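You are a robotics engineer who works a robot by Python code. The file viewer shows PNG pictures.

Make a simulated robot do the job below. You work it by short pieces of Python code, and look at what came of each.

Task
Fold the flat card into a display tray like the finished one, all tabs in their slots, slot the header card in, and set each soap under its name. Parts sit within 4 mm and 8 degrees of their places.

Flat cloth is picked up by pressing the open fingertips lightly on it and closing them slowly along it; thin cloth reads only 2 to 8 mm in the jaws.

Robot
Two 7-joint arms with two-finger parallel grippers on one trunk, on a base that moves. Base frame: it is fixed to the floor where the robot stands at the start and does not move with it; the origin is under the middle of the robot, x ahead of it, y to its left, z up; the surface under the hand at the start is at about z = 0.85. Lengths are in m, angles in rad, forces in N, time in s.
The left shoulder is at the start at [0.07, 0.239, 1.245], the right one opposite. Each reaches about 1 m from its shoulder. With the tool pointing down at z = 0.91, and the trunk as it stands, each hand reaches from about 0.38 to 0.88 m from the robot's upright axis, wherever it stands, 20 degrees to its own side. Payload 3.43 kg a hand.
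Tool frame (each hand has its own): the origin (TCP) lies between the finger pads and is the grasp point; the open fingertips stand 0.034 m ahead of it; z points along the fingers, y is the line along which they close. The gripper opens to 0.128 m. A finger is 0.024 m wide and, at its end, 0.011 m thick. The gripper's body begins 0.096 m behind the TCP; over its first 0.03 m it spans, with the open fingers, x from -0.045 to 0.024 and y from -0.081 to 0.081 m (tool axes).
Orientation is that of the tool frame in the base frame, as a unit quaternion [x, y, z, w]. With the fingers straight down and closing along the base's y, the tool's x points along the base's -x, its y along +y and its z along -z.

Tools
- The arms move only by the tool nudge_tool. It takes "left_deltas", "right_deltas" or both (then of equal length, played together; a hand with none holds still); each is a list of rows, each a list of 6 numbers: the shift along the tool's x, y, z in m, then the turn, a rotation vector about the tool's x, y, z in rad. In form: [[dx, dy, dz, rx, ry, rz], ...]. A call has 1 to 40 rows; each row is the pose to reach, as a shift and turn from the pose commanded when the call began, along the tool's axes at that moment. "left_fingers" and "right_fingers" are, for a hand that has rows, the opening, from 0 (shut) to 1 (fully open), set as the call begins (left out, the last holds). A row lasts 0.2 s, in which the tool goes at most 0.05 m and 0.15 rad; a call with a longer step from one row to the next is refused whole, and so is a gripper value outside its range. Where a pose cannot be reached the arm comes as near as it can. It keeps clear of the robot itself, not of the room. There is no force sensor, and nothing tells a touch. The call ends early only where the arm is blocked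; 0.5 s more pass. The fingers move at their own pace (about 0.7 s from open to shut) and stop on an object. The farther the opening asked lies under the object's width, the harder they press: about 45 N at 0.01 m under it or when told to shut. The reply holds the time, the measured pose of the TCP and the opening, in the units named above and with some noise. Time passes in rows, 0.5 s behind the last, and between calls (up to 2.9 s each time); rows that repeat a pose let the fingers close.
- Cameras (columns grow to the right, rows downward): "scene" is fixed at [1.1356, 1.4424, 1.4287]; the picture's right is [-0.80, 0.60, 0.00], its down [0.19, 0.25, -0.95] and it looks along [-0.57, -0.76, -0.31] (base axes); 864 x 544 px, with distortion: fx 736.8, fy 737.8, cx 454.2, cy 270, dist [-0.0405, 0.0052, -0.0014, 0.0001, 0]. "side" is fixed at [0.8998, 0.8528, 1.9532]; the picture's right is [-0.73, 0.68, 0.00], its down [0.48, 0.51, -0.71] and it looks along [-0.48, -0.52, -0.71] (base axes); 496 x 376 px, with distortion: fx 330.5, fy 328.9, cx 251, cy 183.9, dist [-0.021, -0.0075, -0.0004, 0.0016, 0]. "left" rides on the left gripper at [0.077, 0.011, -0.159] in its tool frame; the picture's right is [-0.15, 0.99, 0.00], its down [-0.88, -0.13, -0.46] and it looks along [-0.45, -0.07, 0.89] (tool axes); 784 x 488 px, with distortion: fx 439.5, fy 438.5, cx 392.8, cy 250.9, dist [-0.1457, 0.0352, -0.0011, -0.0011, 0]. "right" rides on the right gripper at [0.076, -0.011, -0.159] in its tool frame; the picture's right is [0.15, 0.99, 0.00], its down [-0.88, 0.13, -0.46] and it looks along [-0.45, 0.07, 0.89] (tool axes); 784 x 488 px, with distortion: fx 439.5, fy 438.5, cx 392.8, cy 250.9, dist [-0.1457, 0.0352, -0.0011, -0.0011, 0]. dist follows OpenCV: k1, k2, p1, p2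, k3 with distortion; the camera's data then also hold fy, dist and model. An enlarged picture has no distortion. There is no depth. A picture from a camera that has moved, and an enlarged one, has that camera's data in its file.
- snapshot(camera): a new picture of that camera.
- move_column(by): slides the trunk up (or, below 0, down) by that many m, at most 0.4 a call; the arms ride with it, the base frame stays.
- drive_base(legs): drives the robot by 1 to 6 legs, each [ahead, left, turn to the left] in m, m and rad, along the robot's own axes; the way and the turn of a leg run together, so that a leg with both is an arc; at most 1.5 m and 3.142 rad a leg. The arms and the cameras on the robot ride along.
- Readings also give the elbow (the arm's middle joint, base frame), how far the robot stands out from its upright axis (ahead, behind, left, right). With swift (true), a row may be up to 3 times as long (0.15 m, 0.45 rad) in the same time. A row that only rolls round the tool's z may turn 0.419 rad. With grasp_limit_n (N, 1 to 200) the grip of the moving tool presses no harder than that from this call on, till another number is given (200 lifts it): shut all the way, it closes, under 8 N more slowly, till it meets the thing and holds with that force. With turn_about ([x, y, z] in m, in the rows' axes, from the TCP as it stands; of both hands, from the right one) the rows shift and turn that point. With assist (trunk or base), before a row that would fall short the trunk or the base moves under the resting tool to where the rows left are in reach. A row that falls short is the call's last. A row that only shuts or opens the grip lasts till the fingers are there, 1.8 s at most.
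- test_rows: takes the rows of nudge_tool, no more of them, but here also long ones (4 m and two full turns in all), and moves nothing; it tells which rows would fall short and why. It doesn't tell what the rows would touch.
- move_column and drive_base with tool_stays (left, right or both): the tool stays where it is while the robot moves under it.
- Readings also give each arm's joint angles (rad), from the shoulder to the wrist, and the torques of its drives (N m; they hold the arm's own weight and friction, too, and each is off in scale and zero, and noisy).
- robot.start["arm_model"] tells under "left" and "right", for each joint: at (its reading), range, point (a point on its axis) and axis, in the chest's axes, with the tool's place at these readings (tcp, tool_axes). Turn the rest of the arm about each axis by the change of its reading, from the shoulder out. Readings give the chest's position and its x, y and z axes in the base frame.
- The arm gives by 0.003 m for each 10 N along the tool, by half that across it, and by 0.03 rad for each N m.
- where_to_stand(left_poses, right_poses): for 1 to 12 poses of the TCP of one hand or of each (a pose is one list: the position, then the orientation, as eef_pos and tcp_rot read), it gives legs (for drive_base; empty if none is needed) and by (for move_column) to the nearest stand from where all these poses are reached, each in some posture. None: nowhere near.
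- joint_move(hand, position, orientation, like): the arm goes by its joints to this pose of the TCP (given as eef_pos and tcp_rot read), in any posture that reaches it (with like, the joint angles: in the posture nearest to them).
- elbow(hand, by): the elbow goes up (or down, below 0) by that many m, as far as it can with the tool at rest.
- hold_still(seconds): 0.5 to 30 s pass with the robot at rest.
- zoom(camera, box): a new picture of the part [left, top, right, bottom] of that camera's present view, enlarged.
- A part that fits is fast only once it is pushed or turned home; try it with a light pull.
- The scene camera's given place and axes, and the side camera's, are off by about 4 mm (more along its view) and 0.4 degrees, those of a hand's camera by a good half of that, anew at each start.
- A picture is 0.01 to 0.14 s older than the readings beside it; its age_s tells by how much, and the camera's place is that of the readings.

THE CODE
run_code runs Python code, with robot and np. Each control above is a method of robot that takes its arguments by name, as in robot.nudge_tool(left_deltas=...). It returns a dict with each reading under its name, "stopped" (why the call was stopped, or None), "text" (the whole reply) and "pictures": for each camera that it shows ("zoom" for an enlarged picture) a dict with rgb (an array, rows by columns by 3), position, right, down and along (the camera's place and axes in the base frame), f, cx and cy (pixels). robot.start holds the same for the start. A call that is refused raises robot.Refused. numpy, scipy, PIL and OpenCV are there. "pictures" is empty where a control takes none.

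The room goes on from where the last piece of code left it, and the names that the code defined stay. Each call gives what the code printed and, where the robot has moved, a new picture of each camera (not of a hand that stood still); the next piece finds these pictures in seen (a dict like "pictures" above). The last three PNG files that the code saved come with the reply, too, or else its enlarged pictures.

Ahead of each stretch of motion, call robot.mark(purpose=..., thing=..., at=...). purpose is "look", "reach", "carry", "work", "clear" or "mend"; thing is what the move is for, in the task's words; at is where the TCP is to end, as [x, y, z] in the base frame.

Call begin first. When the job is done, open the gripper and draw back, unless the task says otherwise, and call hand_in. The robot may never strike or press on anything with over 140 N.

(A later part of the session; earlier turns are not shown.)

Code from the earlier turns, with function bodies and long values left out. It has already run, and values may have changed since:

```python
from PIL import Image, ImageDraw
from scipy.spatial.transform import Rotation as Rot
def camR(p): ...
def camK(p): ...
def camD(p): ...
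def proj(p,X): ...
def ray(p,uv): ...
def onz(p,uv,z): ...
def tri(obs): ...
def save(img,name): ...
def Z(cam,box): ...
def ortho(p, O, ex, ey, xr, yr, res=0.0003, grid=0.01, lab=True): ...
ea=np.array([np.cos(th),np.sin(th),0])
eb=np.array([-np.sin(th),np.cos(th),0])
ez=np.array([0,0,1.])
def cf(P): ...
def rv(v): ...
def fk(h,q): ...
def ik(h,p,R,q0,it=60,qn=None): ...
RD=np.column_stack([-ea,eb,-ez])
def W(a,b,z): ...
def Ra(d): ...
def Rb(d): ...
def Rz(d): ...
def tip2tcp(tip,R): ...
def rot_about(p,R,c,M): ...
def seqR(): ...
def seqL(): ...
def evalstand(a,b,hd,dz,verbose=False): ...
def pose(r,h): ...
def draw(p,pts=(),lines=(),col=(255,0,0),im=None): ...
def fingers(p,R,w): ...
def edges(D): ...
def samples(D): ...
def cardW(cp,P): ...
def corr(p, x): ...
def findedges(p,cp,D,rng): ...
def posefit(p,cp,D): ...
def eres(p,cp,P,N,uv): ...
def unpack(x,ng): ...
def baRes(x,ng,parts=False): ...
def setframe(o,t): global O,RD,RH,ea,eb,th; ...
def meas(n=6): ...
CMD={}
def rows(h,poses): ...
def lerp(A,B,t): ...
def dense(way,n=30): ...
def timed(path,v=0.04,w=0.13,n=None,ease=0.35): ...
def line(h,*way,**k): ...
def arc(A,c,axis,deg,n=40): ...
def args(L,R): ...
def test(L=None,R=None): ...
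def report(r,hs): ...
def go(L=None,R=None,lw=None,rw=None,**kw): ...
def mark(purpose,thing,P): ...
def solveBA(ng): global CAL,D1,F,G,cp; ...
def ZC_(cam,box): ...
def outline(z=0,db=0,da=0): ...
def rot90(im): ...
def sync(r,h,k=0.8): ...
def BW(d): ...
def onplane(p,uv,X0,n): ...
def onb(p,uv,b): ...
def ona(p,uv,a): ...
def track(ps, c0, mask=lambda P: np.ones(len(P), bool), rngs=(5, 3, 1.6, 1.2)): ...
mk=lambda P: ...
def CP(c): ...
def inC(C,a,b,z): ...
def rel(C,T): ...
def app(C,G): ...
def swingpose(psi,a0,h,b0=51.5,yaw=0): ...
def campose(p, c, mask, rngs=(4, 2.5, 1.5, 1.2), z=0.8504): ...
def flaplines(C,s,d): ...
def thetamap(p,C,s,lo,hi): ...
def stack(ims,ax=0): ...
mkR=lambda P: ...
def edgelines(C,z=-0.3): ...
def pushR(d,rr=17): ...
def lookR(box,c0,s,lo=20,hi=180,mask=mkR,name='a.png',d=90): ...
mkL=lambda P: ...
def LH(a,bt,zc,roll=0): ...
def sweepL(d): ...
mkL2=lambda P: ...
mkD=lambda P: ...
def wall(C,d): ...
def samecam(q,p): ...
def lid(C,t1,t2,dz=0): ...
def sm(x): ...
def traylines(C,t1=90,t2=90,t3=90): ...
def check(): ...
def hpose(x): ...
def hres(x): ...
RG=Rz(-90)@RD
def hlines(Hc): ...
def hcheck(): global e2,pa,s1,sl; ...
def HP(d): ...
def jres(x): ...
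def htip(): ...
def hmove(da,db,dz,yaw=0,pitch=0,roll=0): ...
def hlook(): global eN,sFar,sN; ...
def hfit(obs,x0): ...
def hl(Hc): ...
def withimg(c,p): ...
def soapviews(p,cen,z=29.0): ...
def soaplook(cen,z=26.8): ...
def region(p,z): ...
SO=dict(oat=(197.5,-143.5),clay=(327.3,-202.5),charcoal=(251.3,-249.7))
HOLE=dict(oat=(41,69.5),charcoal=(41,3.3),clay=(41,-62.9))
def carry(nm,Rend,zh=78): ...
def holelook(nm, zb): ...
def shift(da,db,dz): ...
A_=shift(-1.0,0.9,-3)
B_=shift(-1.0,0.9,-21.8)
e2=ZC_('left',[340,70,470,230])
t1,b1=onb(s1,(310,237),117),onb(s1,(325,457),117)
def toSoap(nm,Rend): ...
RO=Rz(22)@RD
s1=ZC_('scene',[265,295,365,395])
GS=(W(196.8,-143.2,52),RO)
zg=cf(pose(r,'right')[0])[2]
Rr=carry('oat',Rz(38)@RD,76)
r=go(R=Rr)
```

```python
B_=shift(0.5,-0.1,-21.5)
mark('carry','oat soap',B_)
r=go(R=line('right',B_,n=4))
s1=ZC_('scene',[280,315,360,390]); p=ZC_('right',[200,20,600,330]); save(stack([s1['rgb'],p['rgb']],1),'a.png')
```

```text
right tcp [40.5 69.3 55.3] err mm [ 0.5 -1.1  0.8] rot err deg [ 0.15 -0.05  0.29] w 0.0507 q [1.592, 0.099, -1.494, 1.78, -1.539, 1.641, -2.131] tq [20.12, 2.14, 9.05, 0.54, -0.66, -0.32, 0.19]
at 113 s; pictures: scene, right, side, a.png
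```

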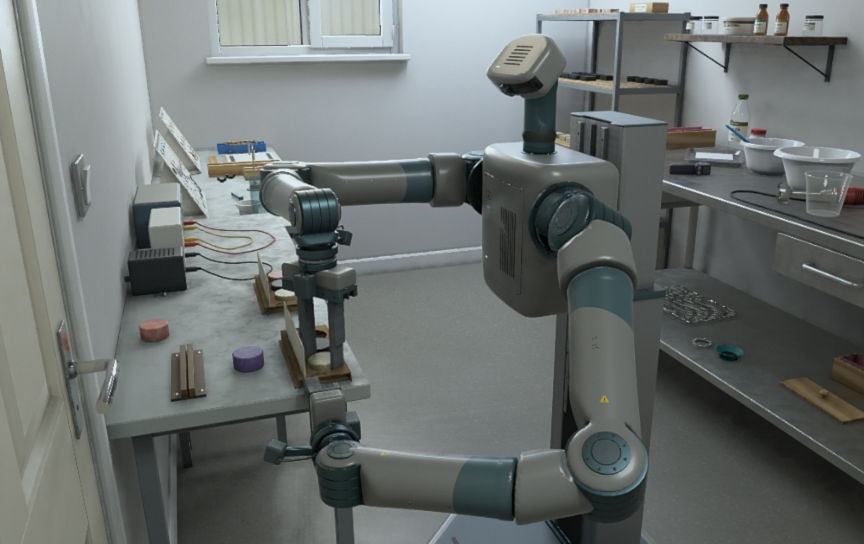

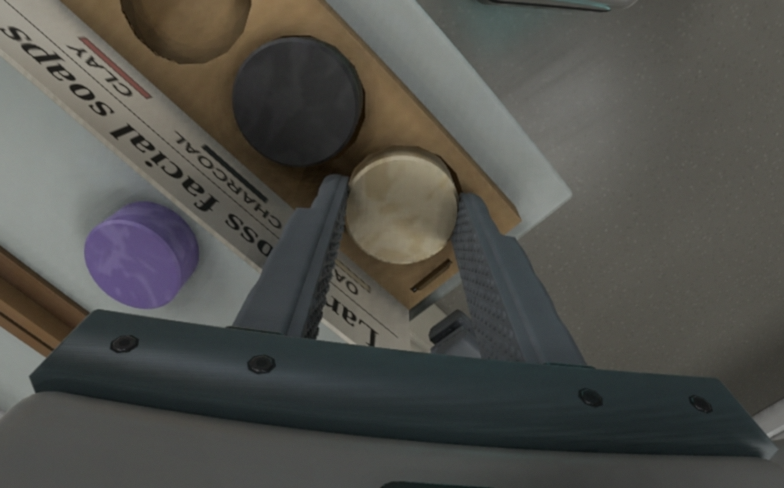

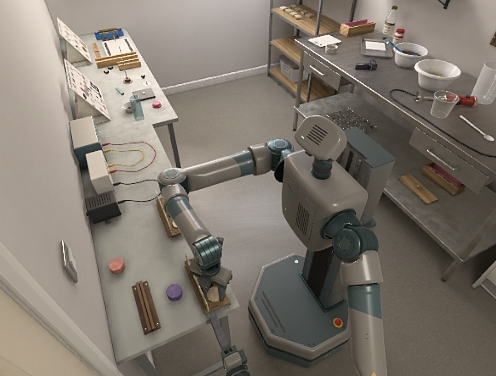

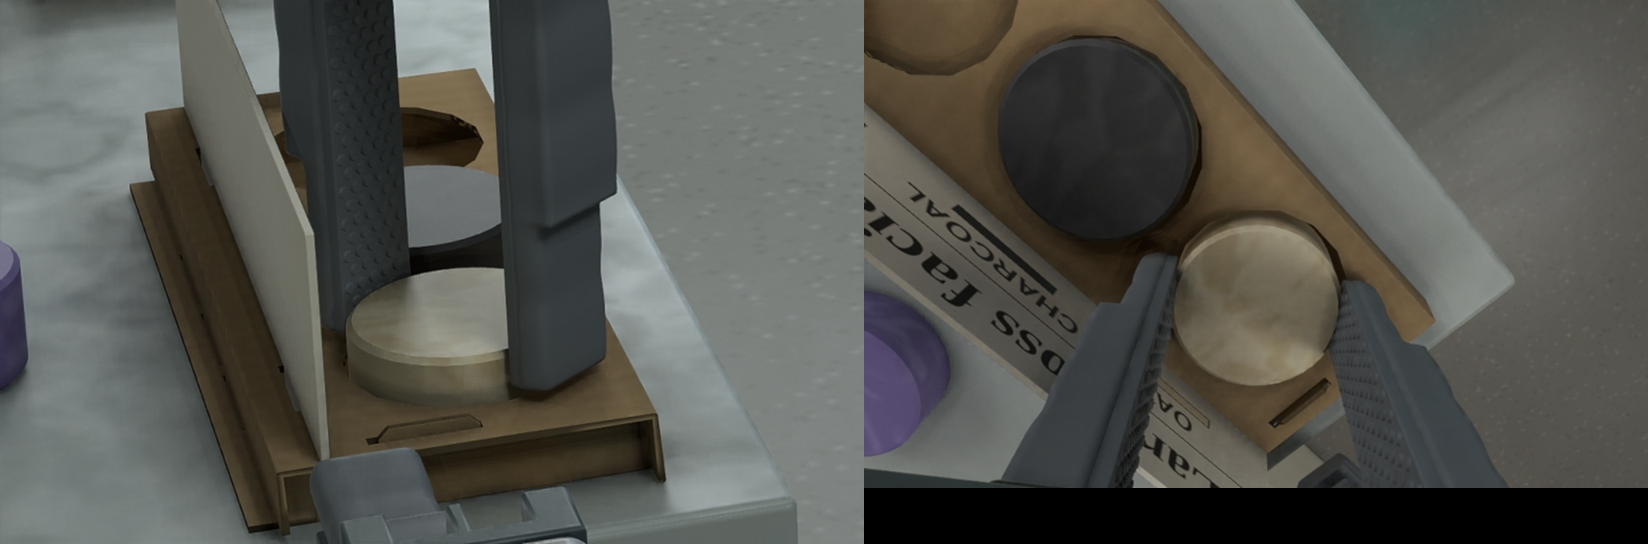

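```python
sync(r,'right',0.5)
RC=Rz(-20)@RD
Rr=toSoap('clay',RC); zs=[cf(x[0])[2] for x in Rr]; k=next(i for i,z in enumerate(zs) if z>118)+1
test(None,Rr)
mark('clear','oat soap',Rr[k-1])
r=go(R=Rr[:k],rw=57.5)
mark('reach','clay soap',Rr[-1])
r=go(R=Rr[k:],rw=74)
s1=ZC_('scene',[265,295,365,395])
save(stack([soaplook(SO['clay']),s1['rgb']],1),'a.png')
```

```text
every row is in reach
right tcp [ 46.4  65.9 116.8] err mm [ 0.8  1.2 -2.9] rot err deg [-0.03  0.18  0.1 ] w 0.0575 q [1.676, 0.099, -1.422, 1.744, -1.445, 1.705, -2.135] tq [21.91, 1.15, 9.4, -0.17, -0.15, -0.19, 0.11]
right tcp [ 329.2 -203.8   73.5] err mm [ 1.9 -1.3  1.5] rot err deg [ 0.11 -0.12  0.14] w 0.0735 q [1.625, 0.319, -1.51, 0.911, -1.58, 1.656, -2.204] tq [25.02, 1.7, 5.85, 1.38, -0.41, -0.32, 0.17]
at 117 s; pictures: scene, right, side, a.png
```

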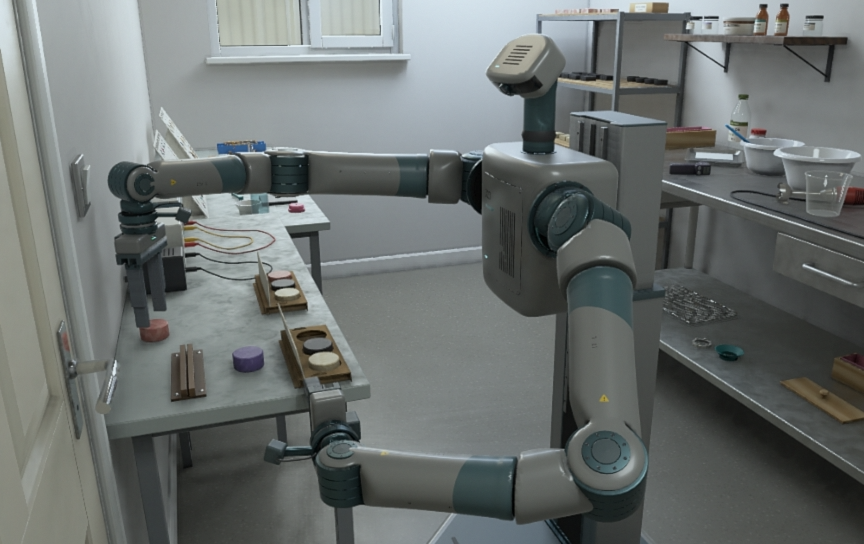

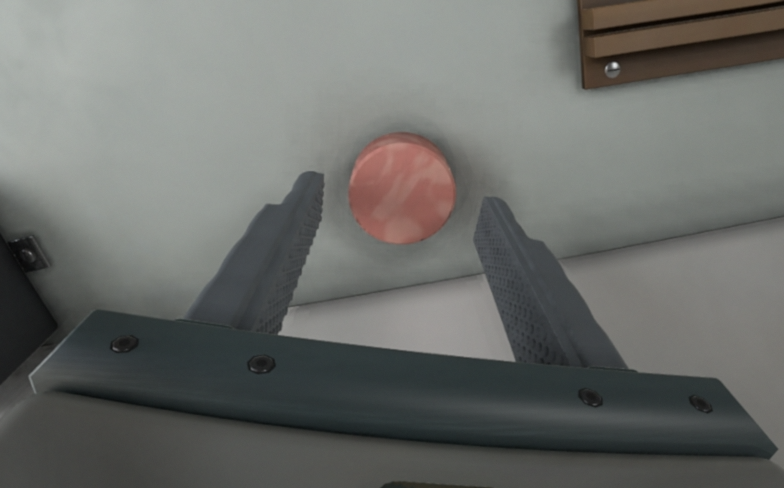

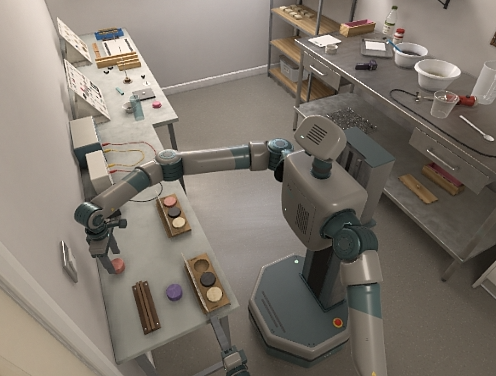

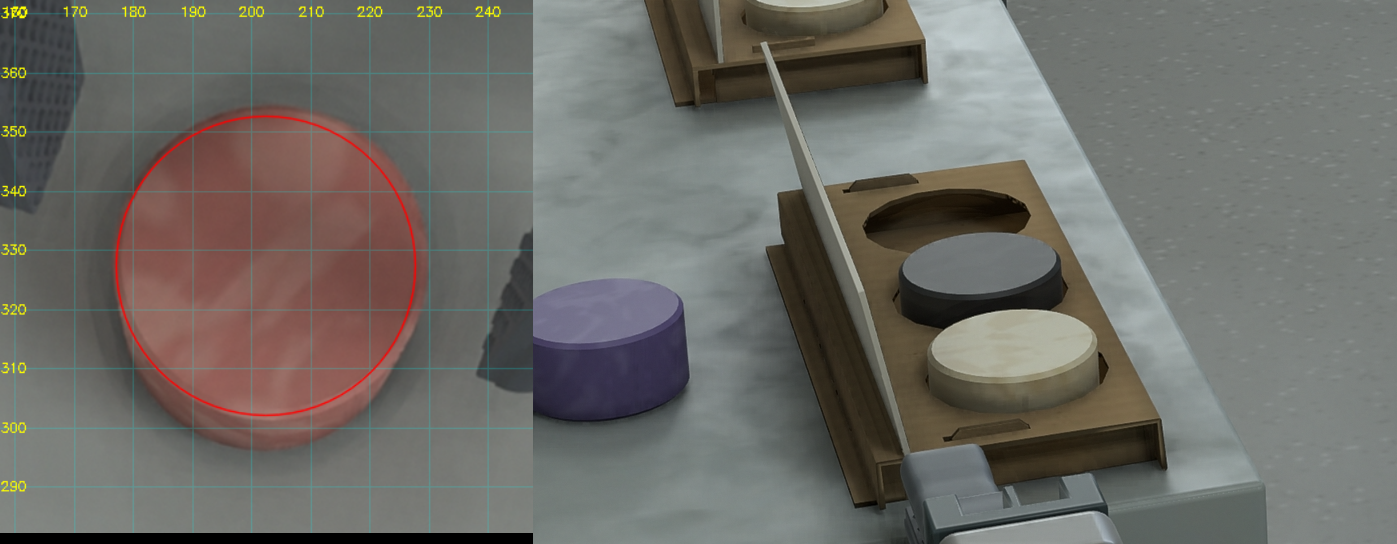

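```python
hlook(); im=np.array(Image.open('a.png')); s1=ZC_('scene',[280,315,360,390]); e3=ZC_('left',[350,135,400,185])
save(stack([stack([im[:544,:864],s1['rgb']],1),stack([im[544:,:784],e3['rgb']],1)]),'a.png')
```

```text
at 117 s; pictures: a.png
```

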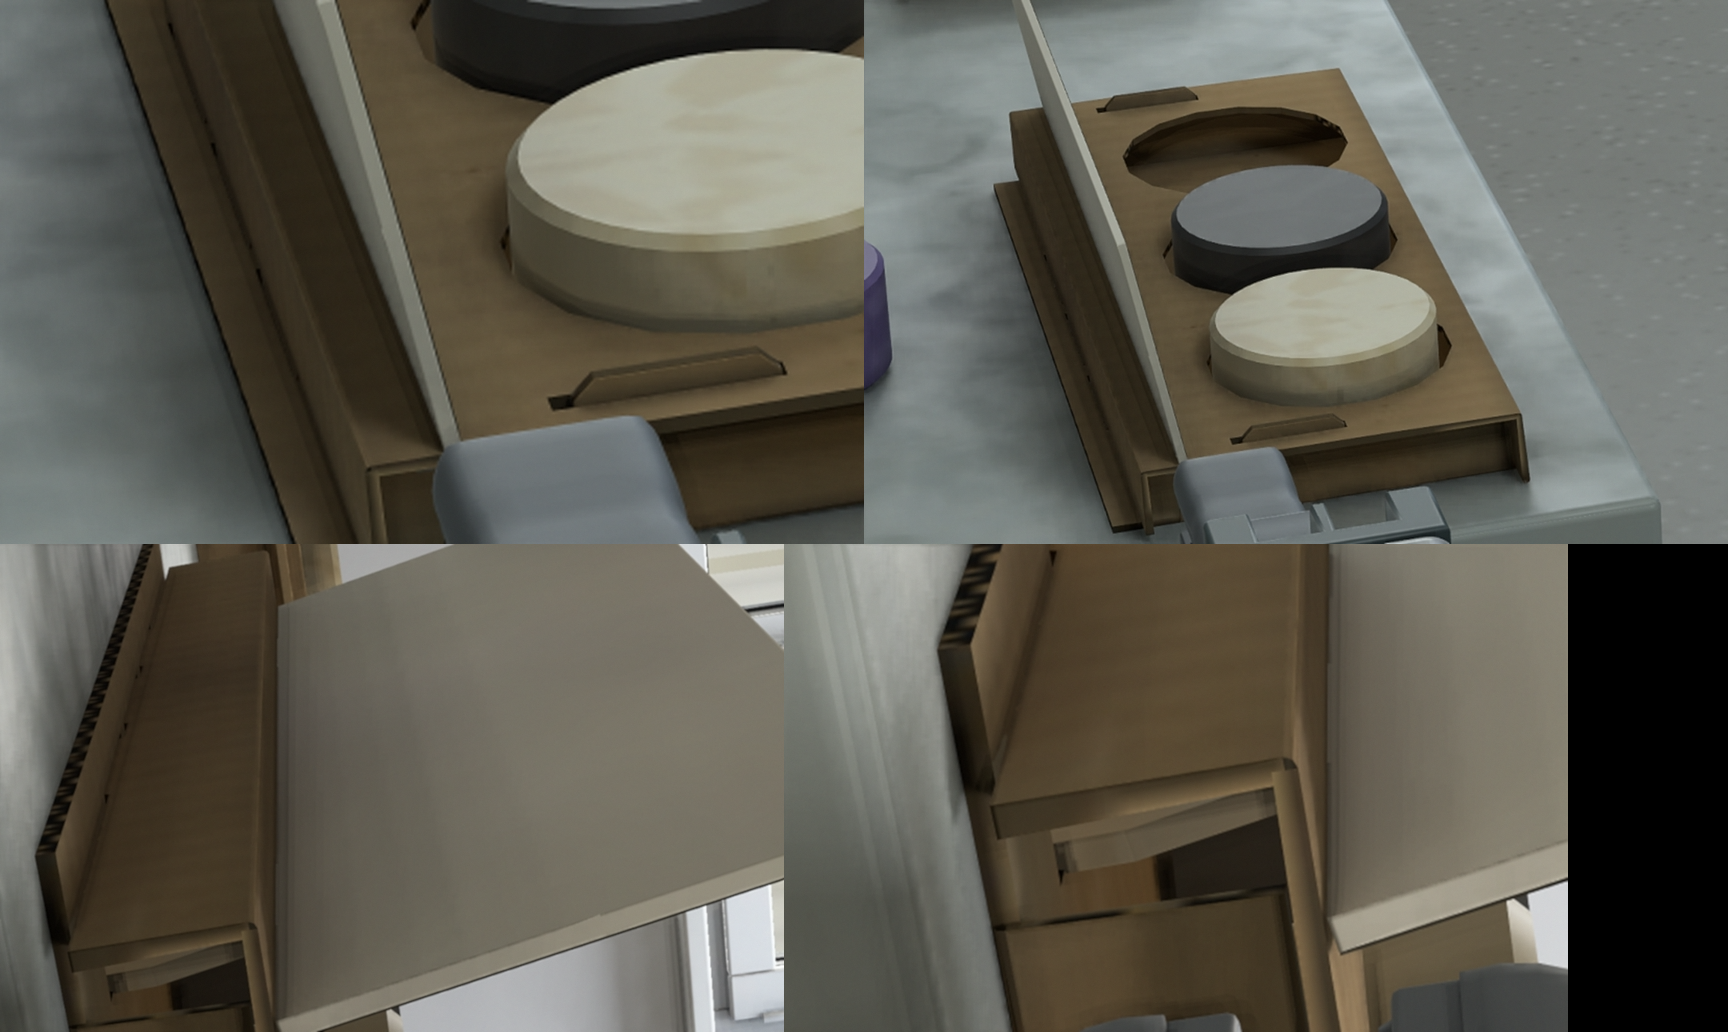

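```python
sync(r,'right',0.7)
GS=(W(327.8,-203.3,52),RC)
mark('reach','clay soap',GS)
r=go(R=line('right',GS,n=3))
r=go(R=[GS]*3,rw=0,grasp_limit_n=22); zg=cf(pose(r,'right')[0])[2]
assert 0.046<r['right_width']<0.056
sync(r,'right',0.5)
HOLE['clay']=(39.5,-61.5)
Rr=carry('clay',Rz(-38)@RD,76)
mark('carry','clay soap',Rr[-1])
r=go(R=Rr)
holelook('clay',cf(pose(r,'right')[0])[2]-zg+25.5)
```

```text
right tcp [ 328.2 -202.9   50.4] err mm [ 0.4  0.4 -1.6] rot err deg [ 0.11 -0.23  0.14] w 0.0735 q [1.597, 0.326, -1.517, 0.93, -1.592, 1.628, -2.192] tq [25.71, 1.9, 6.94, 2.27, -0.3, -0.37, 0.07]
right tcp [ 328.3 -202.6   50.4] err mm [ 0.5  0.7 -1.6] rot err deg [-0.23 -0.11 -0.08] w 0.0506 q [1.599, 0.321, -1.518, 0.923, -1.592, 1.632, -2.196] tq [25.44, 0.98, 7.04, 2.13, -0.34, -0.34, 0.18]
right tcp [ 40.9 -57.1  74.1] err mm [ 1.4  4.4 -1.9] rot err deg [ 0.13  0.09 -0.16] w 0.0506 q [1.644, 0.4, -1.503, 2.004, -1.47, 1.625, -0.873] tq [19.69, 1.15, 8.39, 1.62, -0.35, -0.4, 0.25]
at 123 s; pictures: scene, right, side, a.png
```

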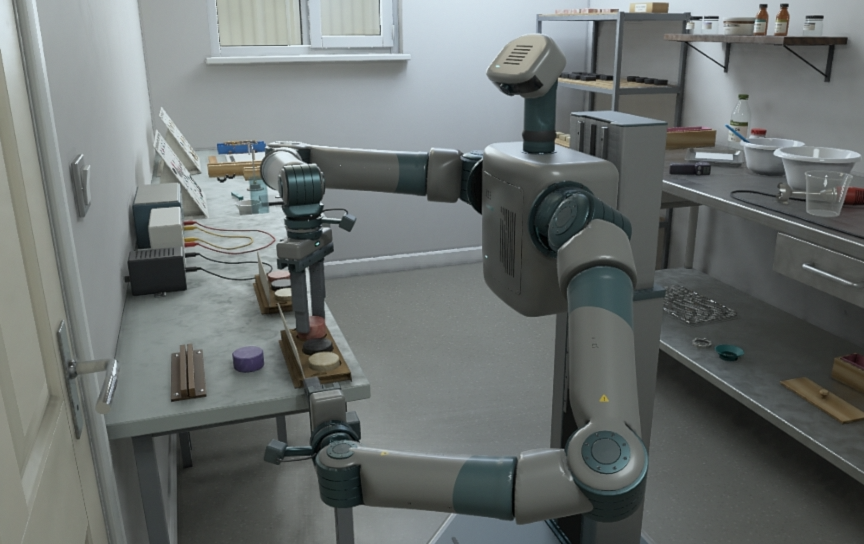

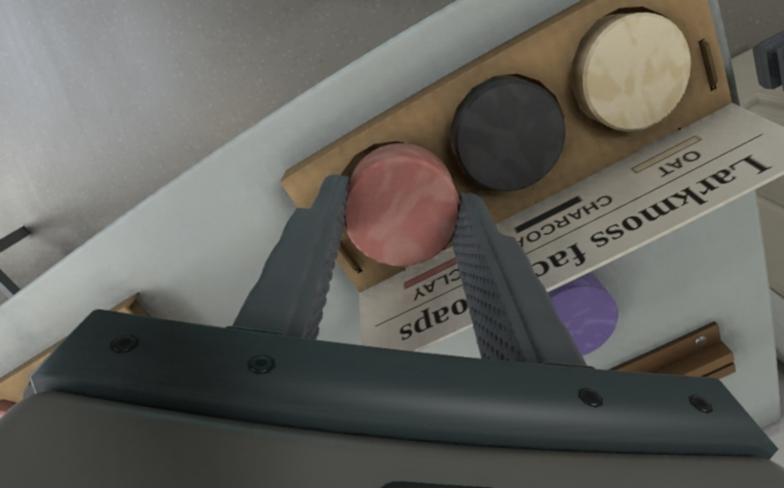

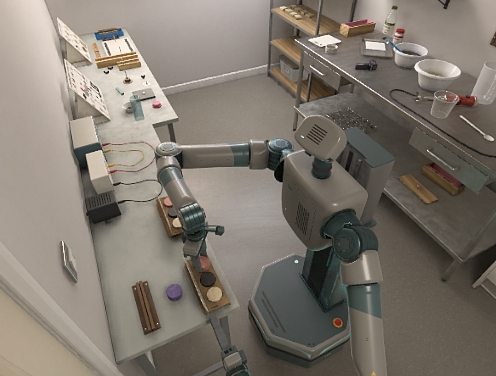

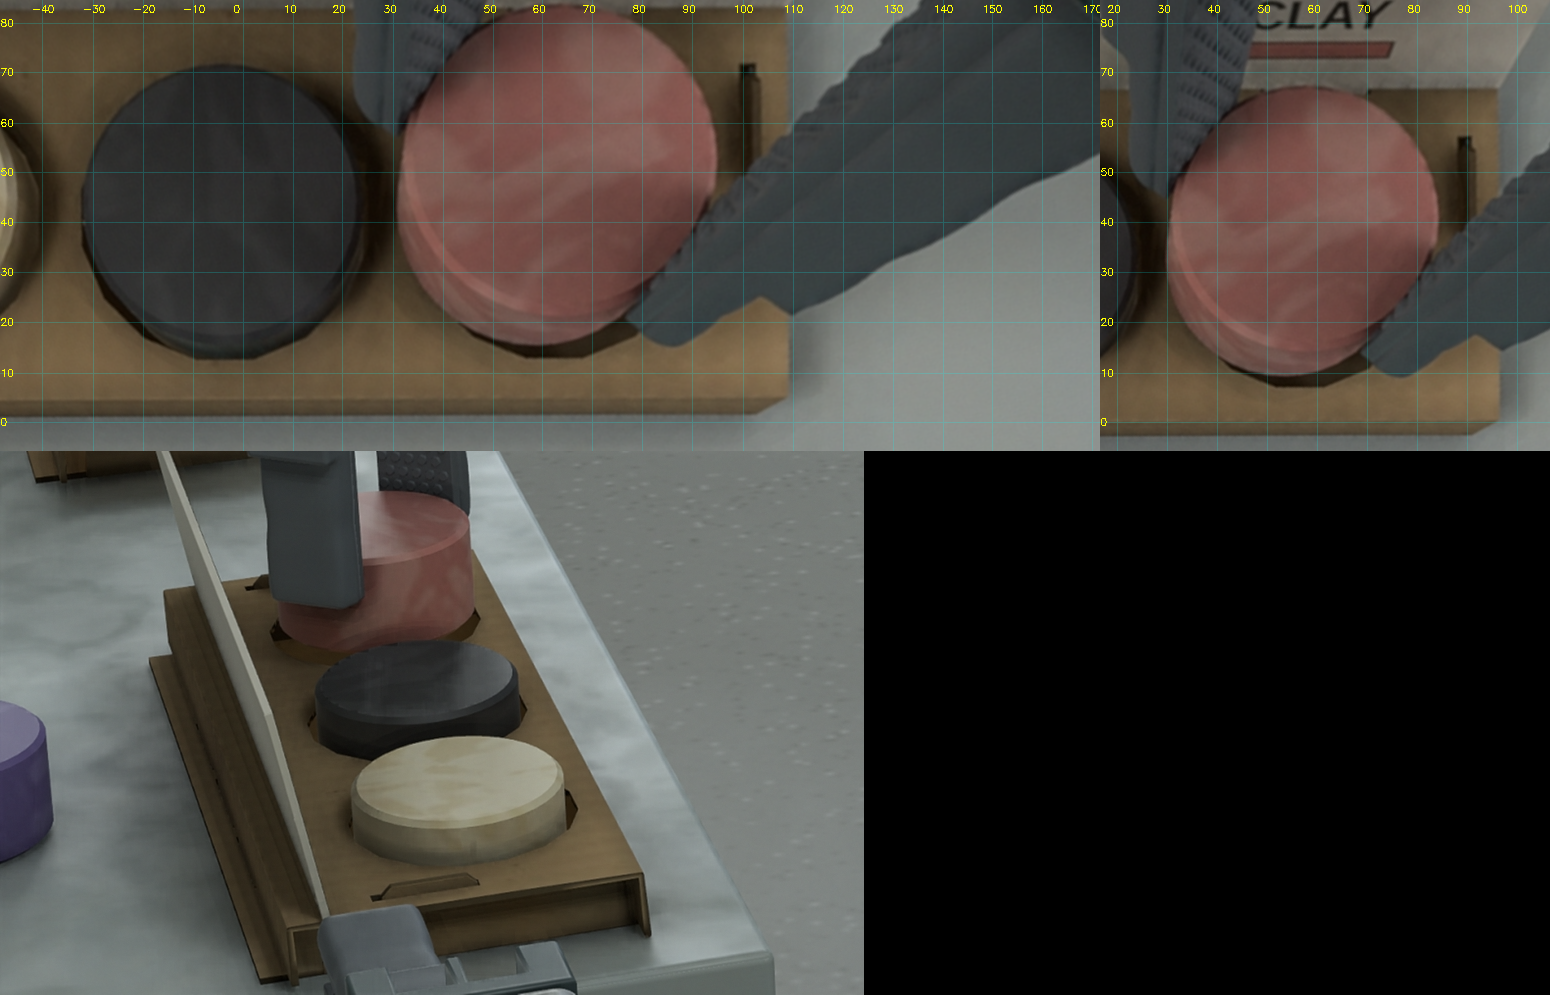

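```python
print(cf(CMD['right'][0]), cf(CMD['left'][0]), HOLE, zg)
s=robot.snapshot(camera='right')
save(s['pictures']['right']['rgb'],'a.png')
print(s['text'][:1500])
```

```text
[ 39.5 -61.5  76. ] [ 74.6641 176.522   18.7635] {'oat': (39.5, 70.5), 'charcoal': (40, 3.3), 'clay': (39.5, -61.5)} 50.4
taken
at 123 s; pictures: a.png
```

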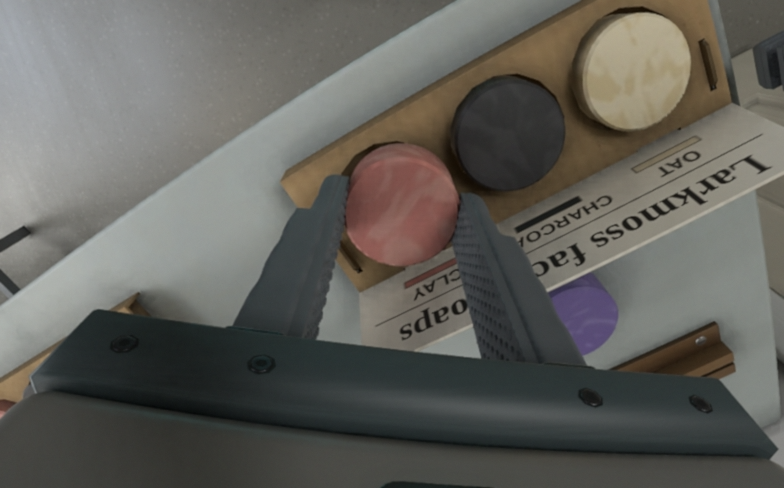

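```python
P=shift(0.7,-4.2,-3.5)
mark('carry','clay soap',shift(0.7,-4.2,-22.3))
r=go(R=line('right',P,n=2))
print(cf(pose(r,'right')[0]))
zt=cf(pose(r,'right')[0])[2]-50.4+27
print(zt)
holelook('clay',zt)
```

```text
right tcp [ 40.7 -61.3  71.3] err mm [ 0.5  4.4 -1.2] rot err deg [ 0.13  0.09 -0.16] w 0.0506 q [1.641, 0.41, -1.504, 2.011, -1.473, 1.623, -0.874] tq [19.7, 1.28, 9.0, 0.34, -0.29, -0.25, 0.14]
[ 40.6585 -61.2744  71.3   ]
47.90000000000003
at 124 s; pictures: scene, right, side, a.png
```

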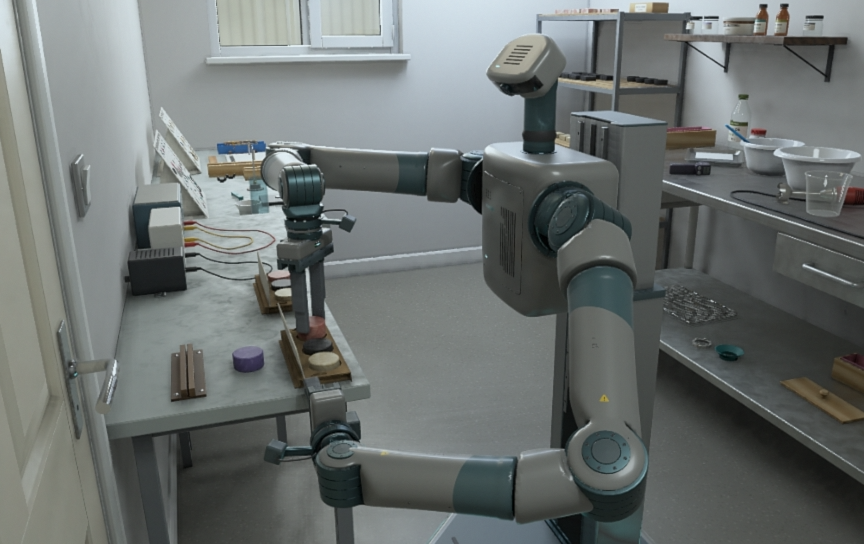

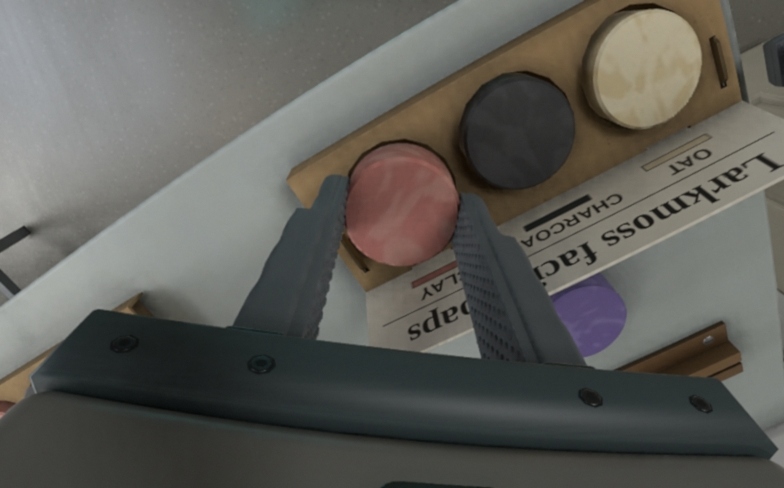

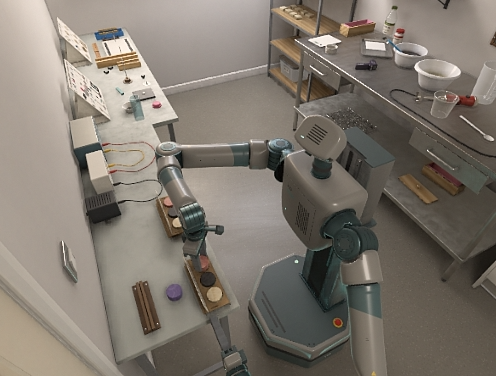

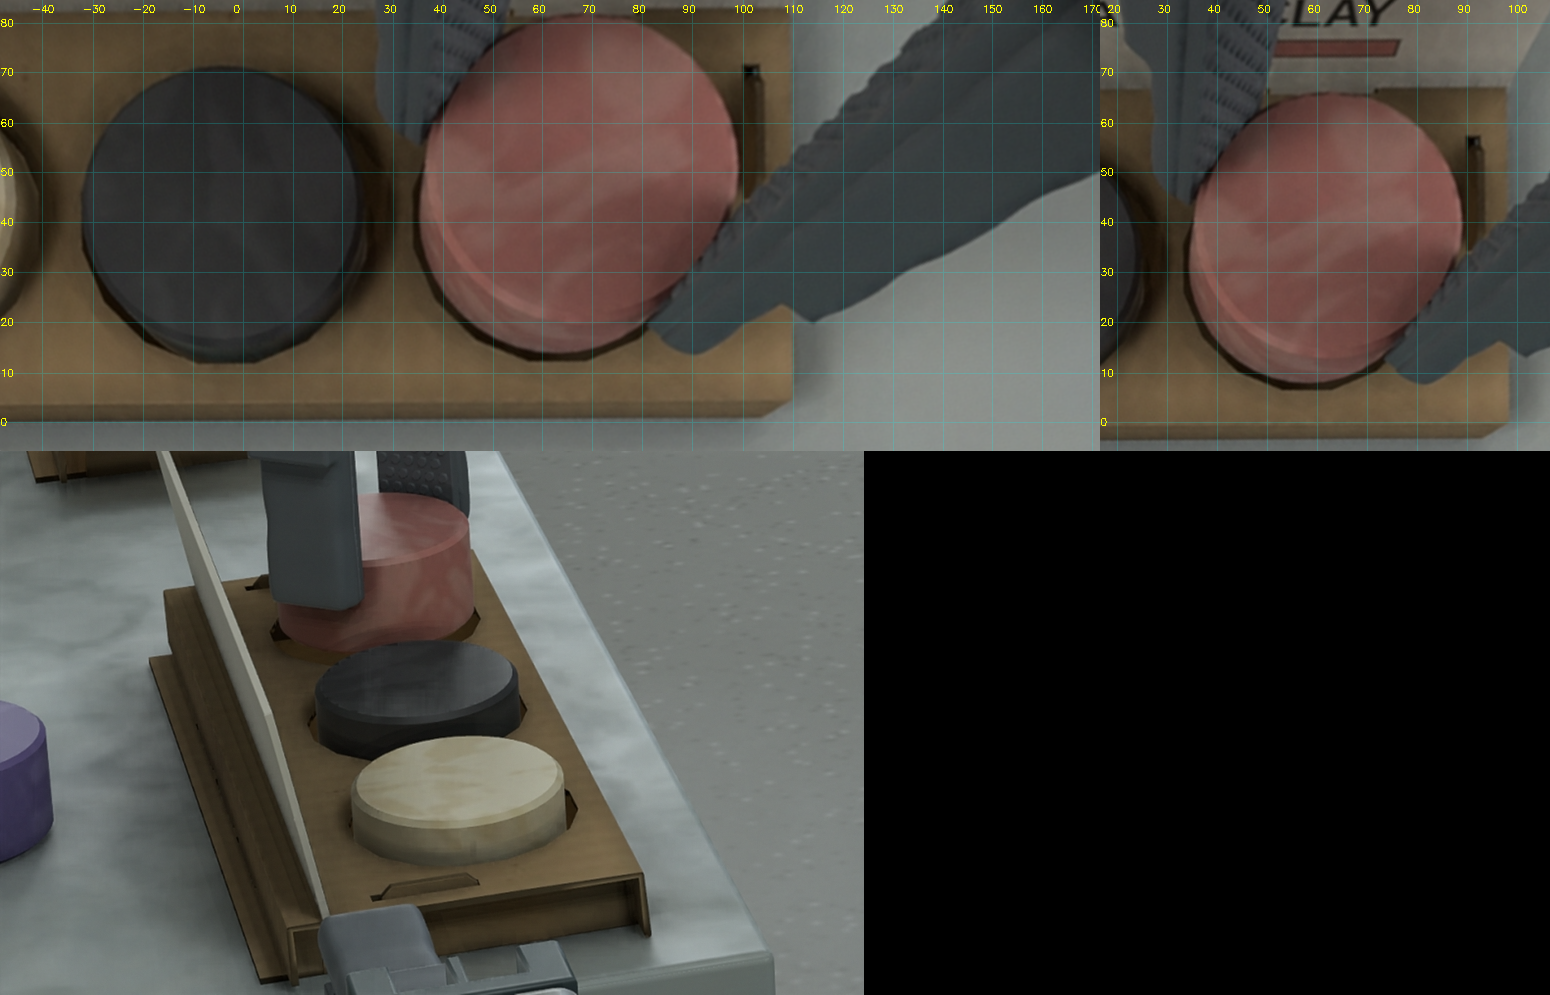

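```python
P=shift(0.0,0.3,-18.8)
r=go(R=line('right',P,n=4))
print(cf(pose(r,'right')[0]))
zt=cf(pose(r,'right')[0])[2]-50.4+27
holelook('clay',zt)
```

```text
right tcp [ 40.1 -64.8  53.6] err mm [-0.1  0.6 -0.1] rot err deg [ 0.13  0.09 -0.16] w 0.0506 q [1.613, 0.414, -1.522, 2.021, -1.51, 1.607, -0.873] tq [20.13, 1.03, 9.59, 0.49, -0.34, -0.31, 0.15]
[ 40.0556 -64.8009  53.6   ]
at 125 s; pictures: scene, right, side, a.png
```

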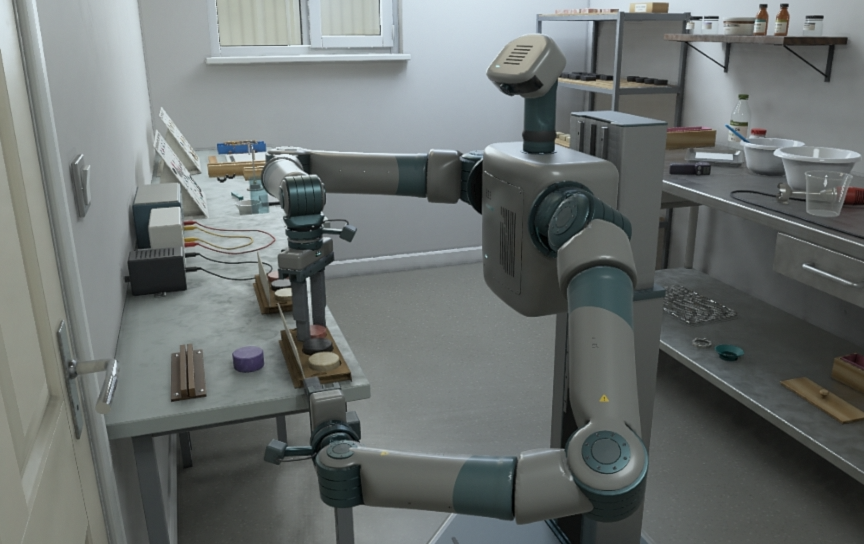

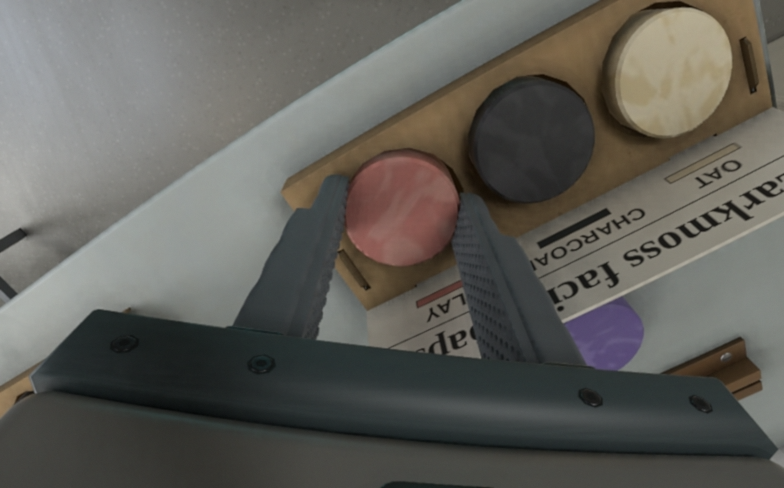

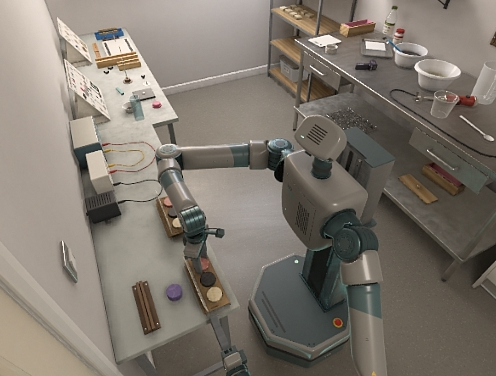

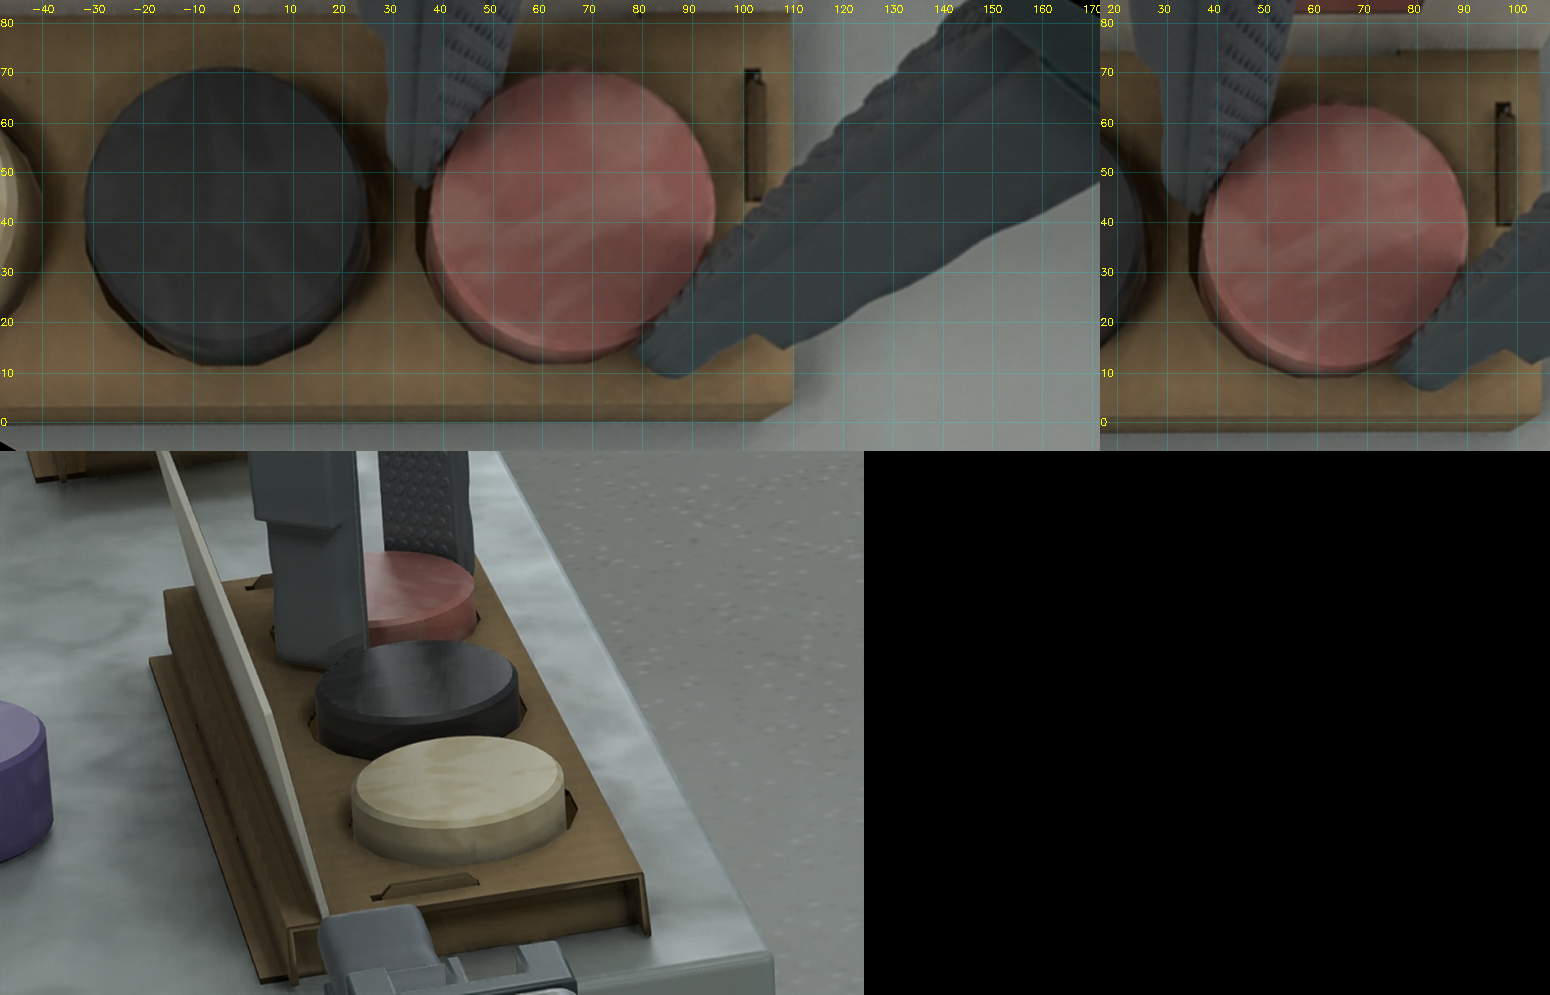

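```python
P=shift(0.5,2.6,-1.5)
r=go(R=line('right',P,n=1))
print(cf(pose(r,'right')[0]))
zt=cf(pose(r,'right')[0])[2]-50.4+27
holelook('clay',zt)
```

```text
right tcp [ 40.5 -62.4  52.9] err mm [-0.2  0.4  0.7] rot err deg [-0.07  0.25 -0.16] w 0.0506 q [1.613, 0.408, -1.524, 2.014, -1.508, 1.611, -0.873] tq [18.56, 0.5, 7.35, 0.67, -0.54, -0.88, 0.12]
[ 40.4701 -62.3764  52.9   ]
at 126 s; pictures: scene, side, a.png
```

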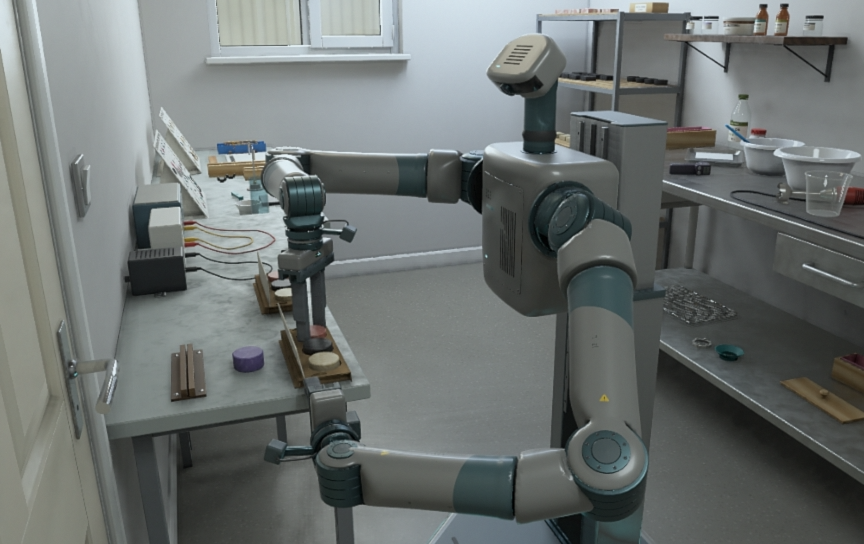

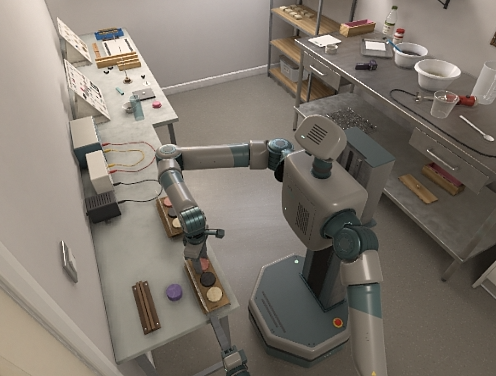

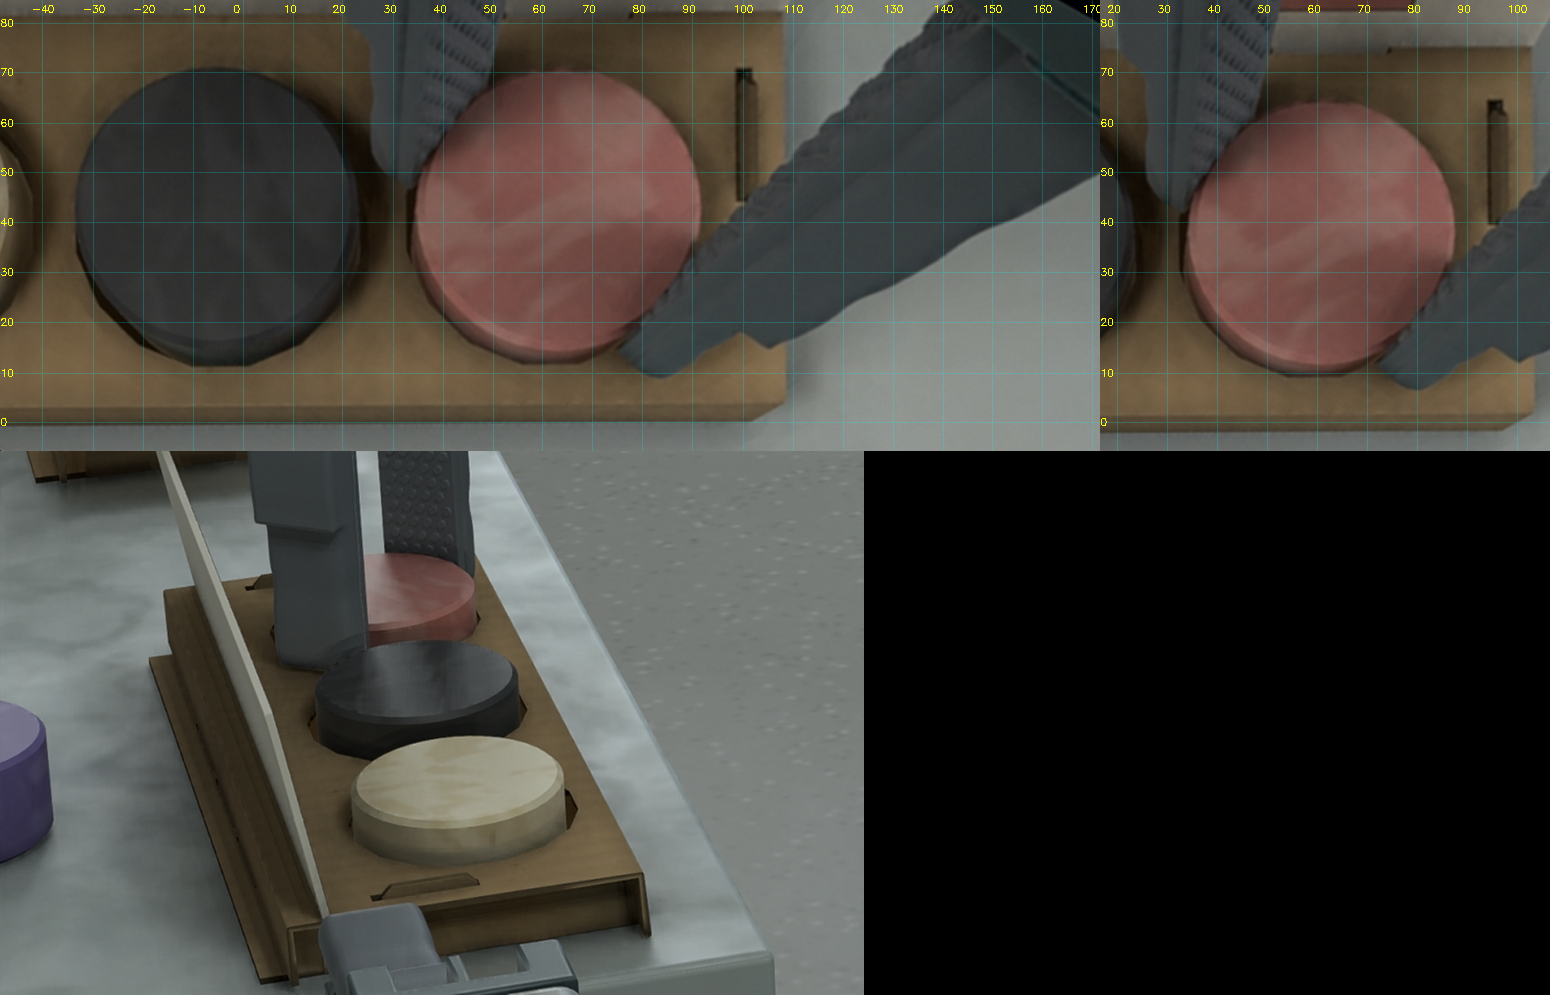

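```python
P0=CMD['right']
up=shift(-1.0,0,52)
mark('clear','clay soap',up)
rows=[P0,P0]+line('right',up,n=3)
r=go(R=rows,rw=57.5)
RHd=Rb(-0.7)@RG
Pa=(W(50,-50,122),Rz(-50)@RD)
Pb=(W(78,-8,124),Rz(-85)@RD)
Pc=(W(85,3.7,112),RHd)
Pd=(W(85,3.7,82),RHd)
rows=line('right',Pa,Pb,Pc,Pd)
print(len(rows)); 
for p in rows: print(np.round(cf(p[0]),1))
print(test(None,rows))
```

```text
Traceback (most recent call last):
  File "code93", line 5, in <module>
    r=go(R=rows,rw=57.5)
  File "code15", line 44, in go
    k=args(L,R)
  File "code15", line 36, in args
    if P: k[h+'_deltas']=rows(h,list(P)+[P[-1]]*(n-len(P)))
                         ~~~~^^^^^^^^^^^^^^^^^^^^^^^^^^^^^^
TypeError: 'list' object is not callable
at 126 s; pictures: none, as the robot has not moved
```

```python
def rows(h,poses):
    p0,R0=CMD[h]
    return [[float(v) for v in np.r_[R0.T@(p-p0),Rot.from_matrix(R0.T@R).as_rotvec()]] for p,R in poses]
P0=CMD['right']
up=shift(-1.0,0,52)
mark('clear','clay soap',up)
r=go(R=[P0,P0]+line('right',up,n=3),rw=57.5)
RHd=Rb(-0.7)@RG
Pa=(W(50,-50,122),Rz(-50)@RD)
Pb=(W(78,-8,124),Rz(-85)@RD)
Pc=(W(85,3.7,112),RHd)
Pd=(W(85,3.7,82),RHd)
PW=line('right',Pa,Pb,Pc,Pd)
print(len(PW))
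for p in PW: print(np.round(cf(p[0]),1))
test(None,PW)
s1=ZC_('scene',[280,315,360,390]); eN=ZC_('left',[340,80,480,200])
save(stack([s1['rgb'],eN['rgb']],1),'a.png')
```

```text
right tcp [ 39.2 -61.2 103.5] err mm [-0.5  1.6 -0.7] rot err deg [ 0.25  0.07 -0.16] w 0.0579 q [1.682, 0.407, -1.463, 1.998, -1.415, 1.662, -0.876] tq [20.99, 0.87, 8.74, -0.52, -0.05, -0.44, 0.03]
9
[ 44.6 -56.7 112.6]
[ 49.8 -50.3 121.6]
[ 55.  -42.5 122.4]
[ 60.6 -34.1 122.8]
[ 66.3 -25.5 123.2]
[ 71.9 -17.1 123.6]
[ 77.1  -9.3 123.9]
[ 84.8   3.4 112.3]
[85.   3.7 82. ]
every row is in reach
at 127 s; pictures: scene, right, side, a.png
```

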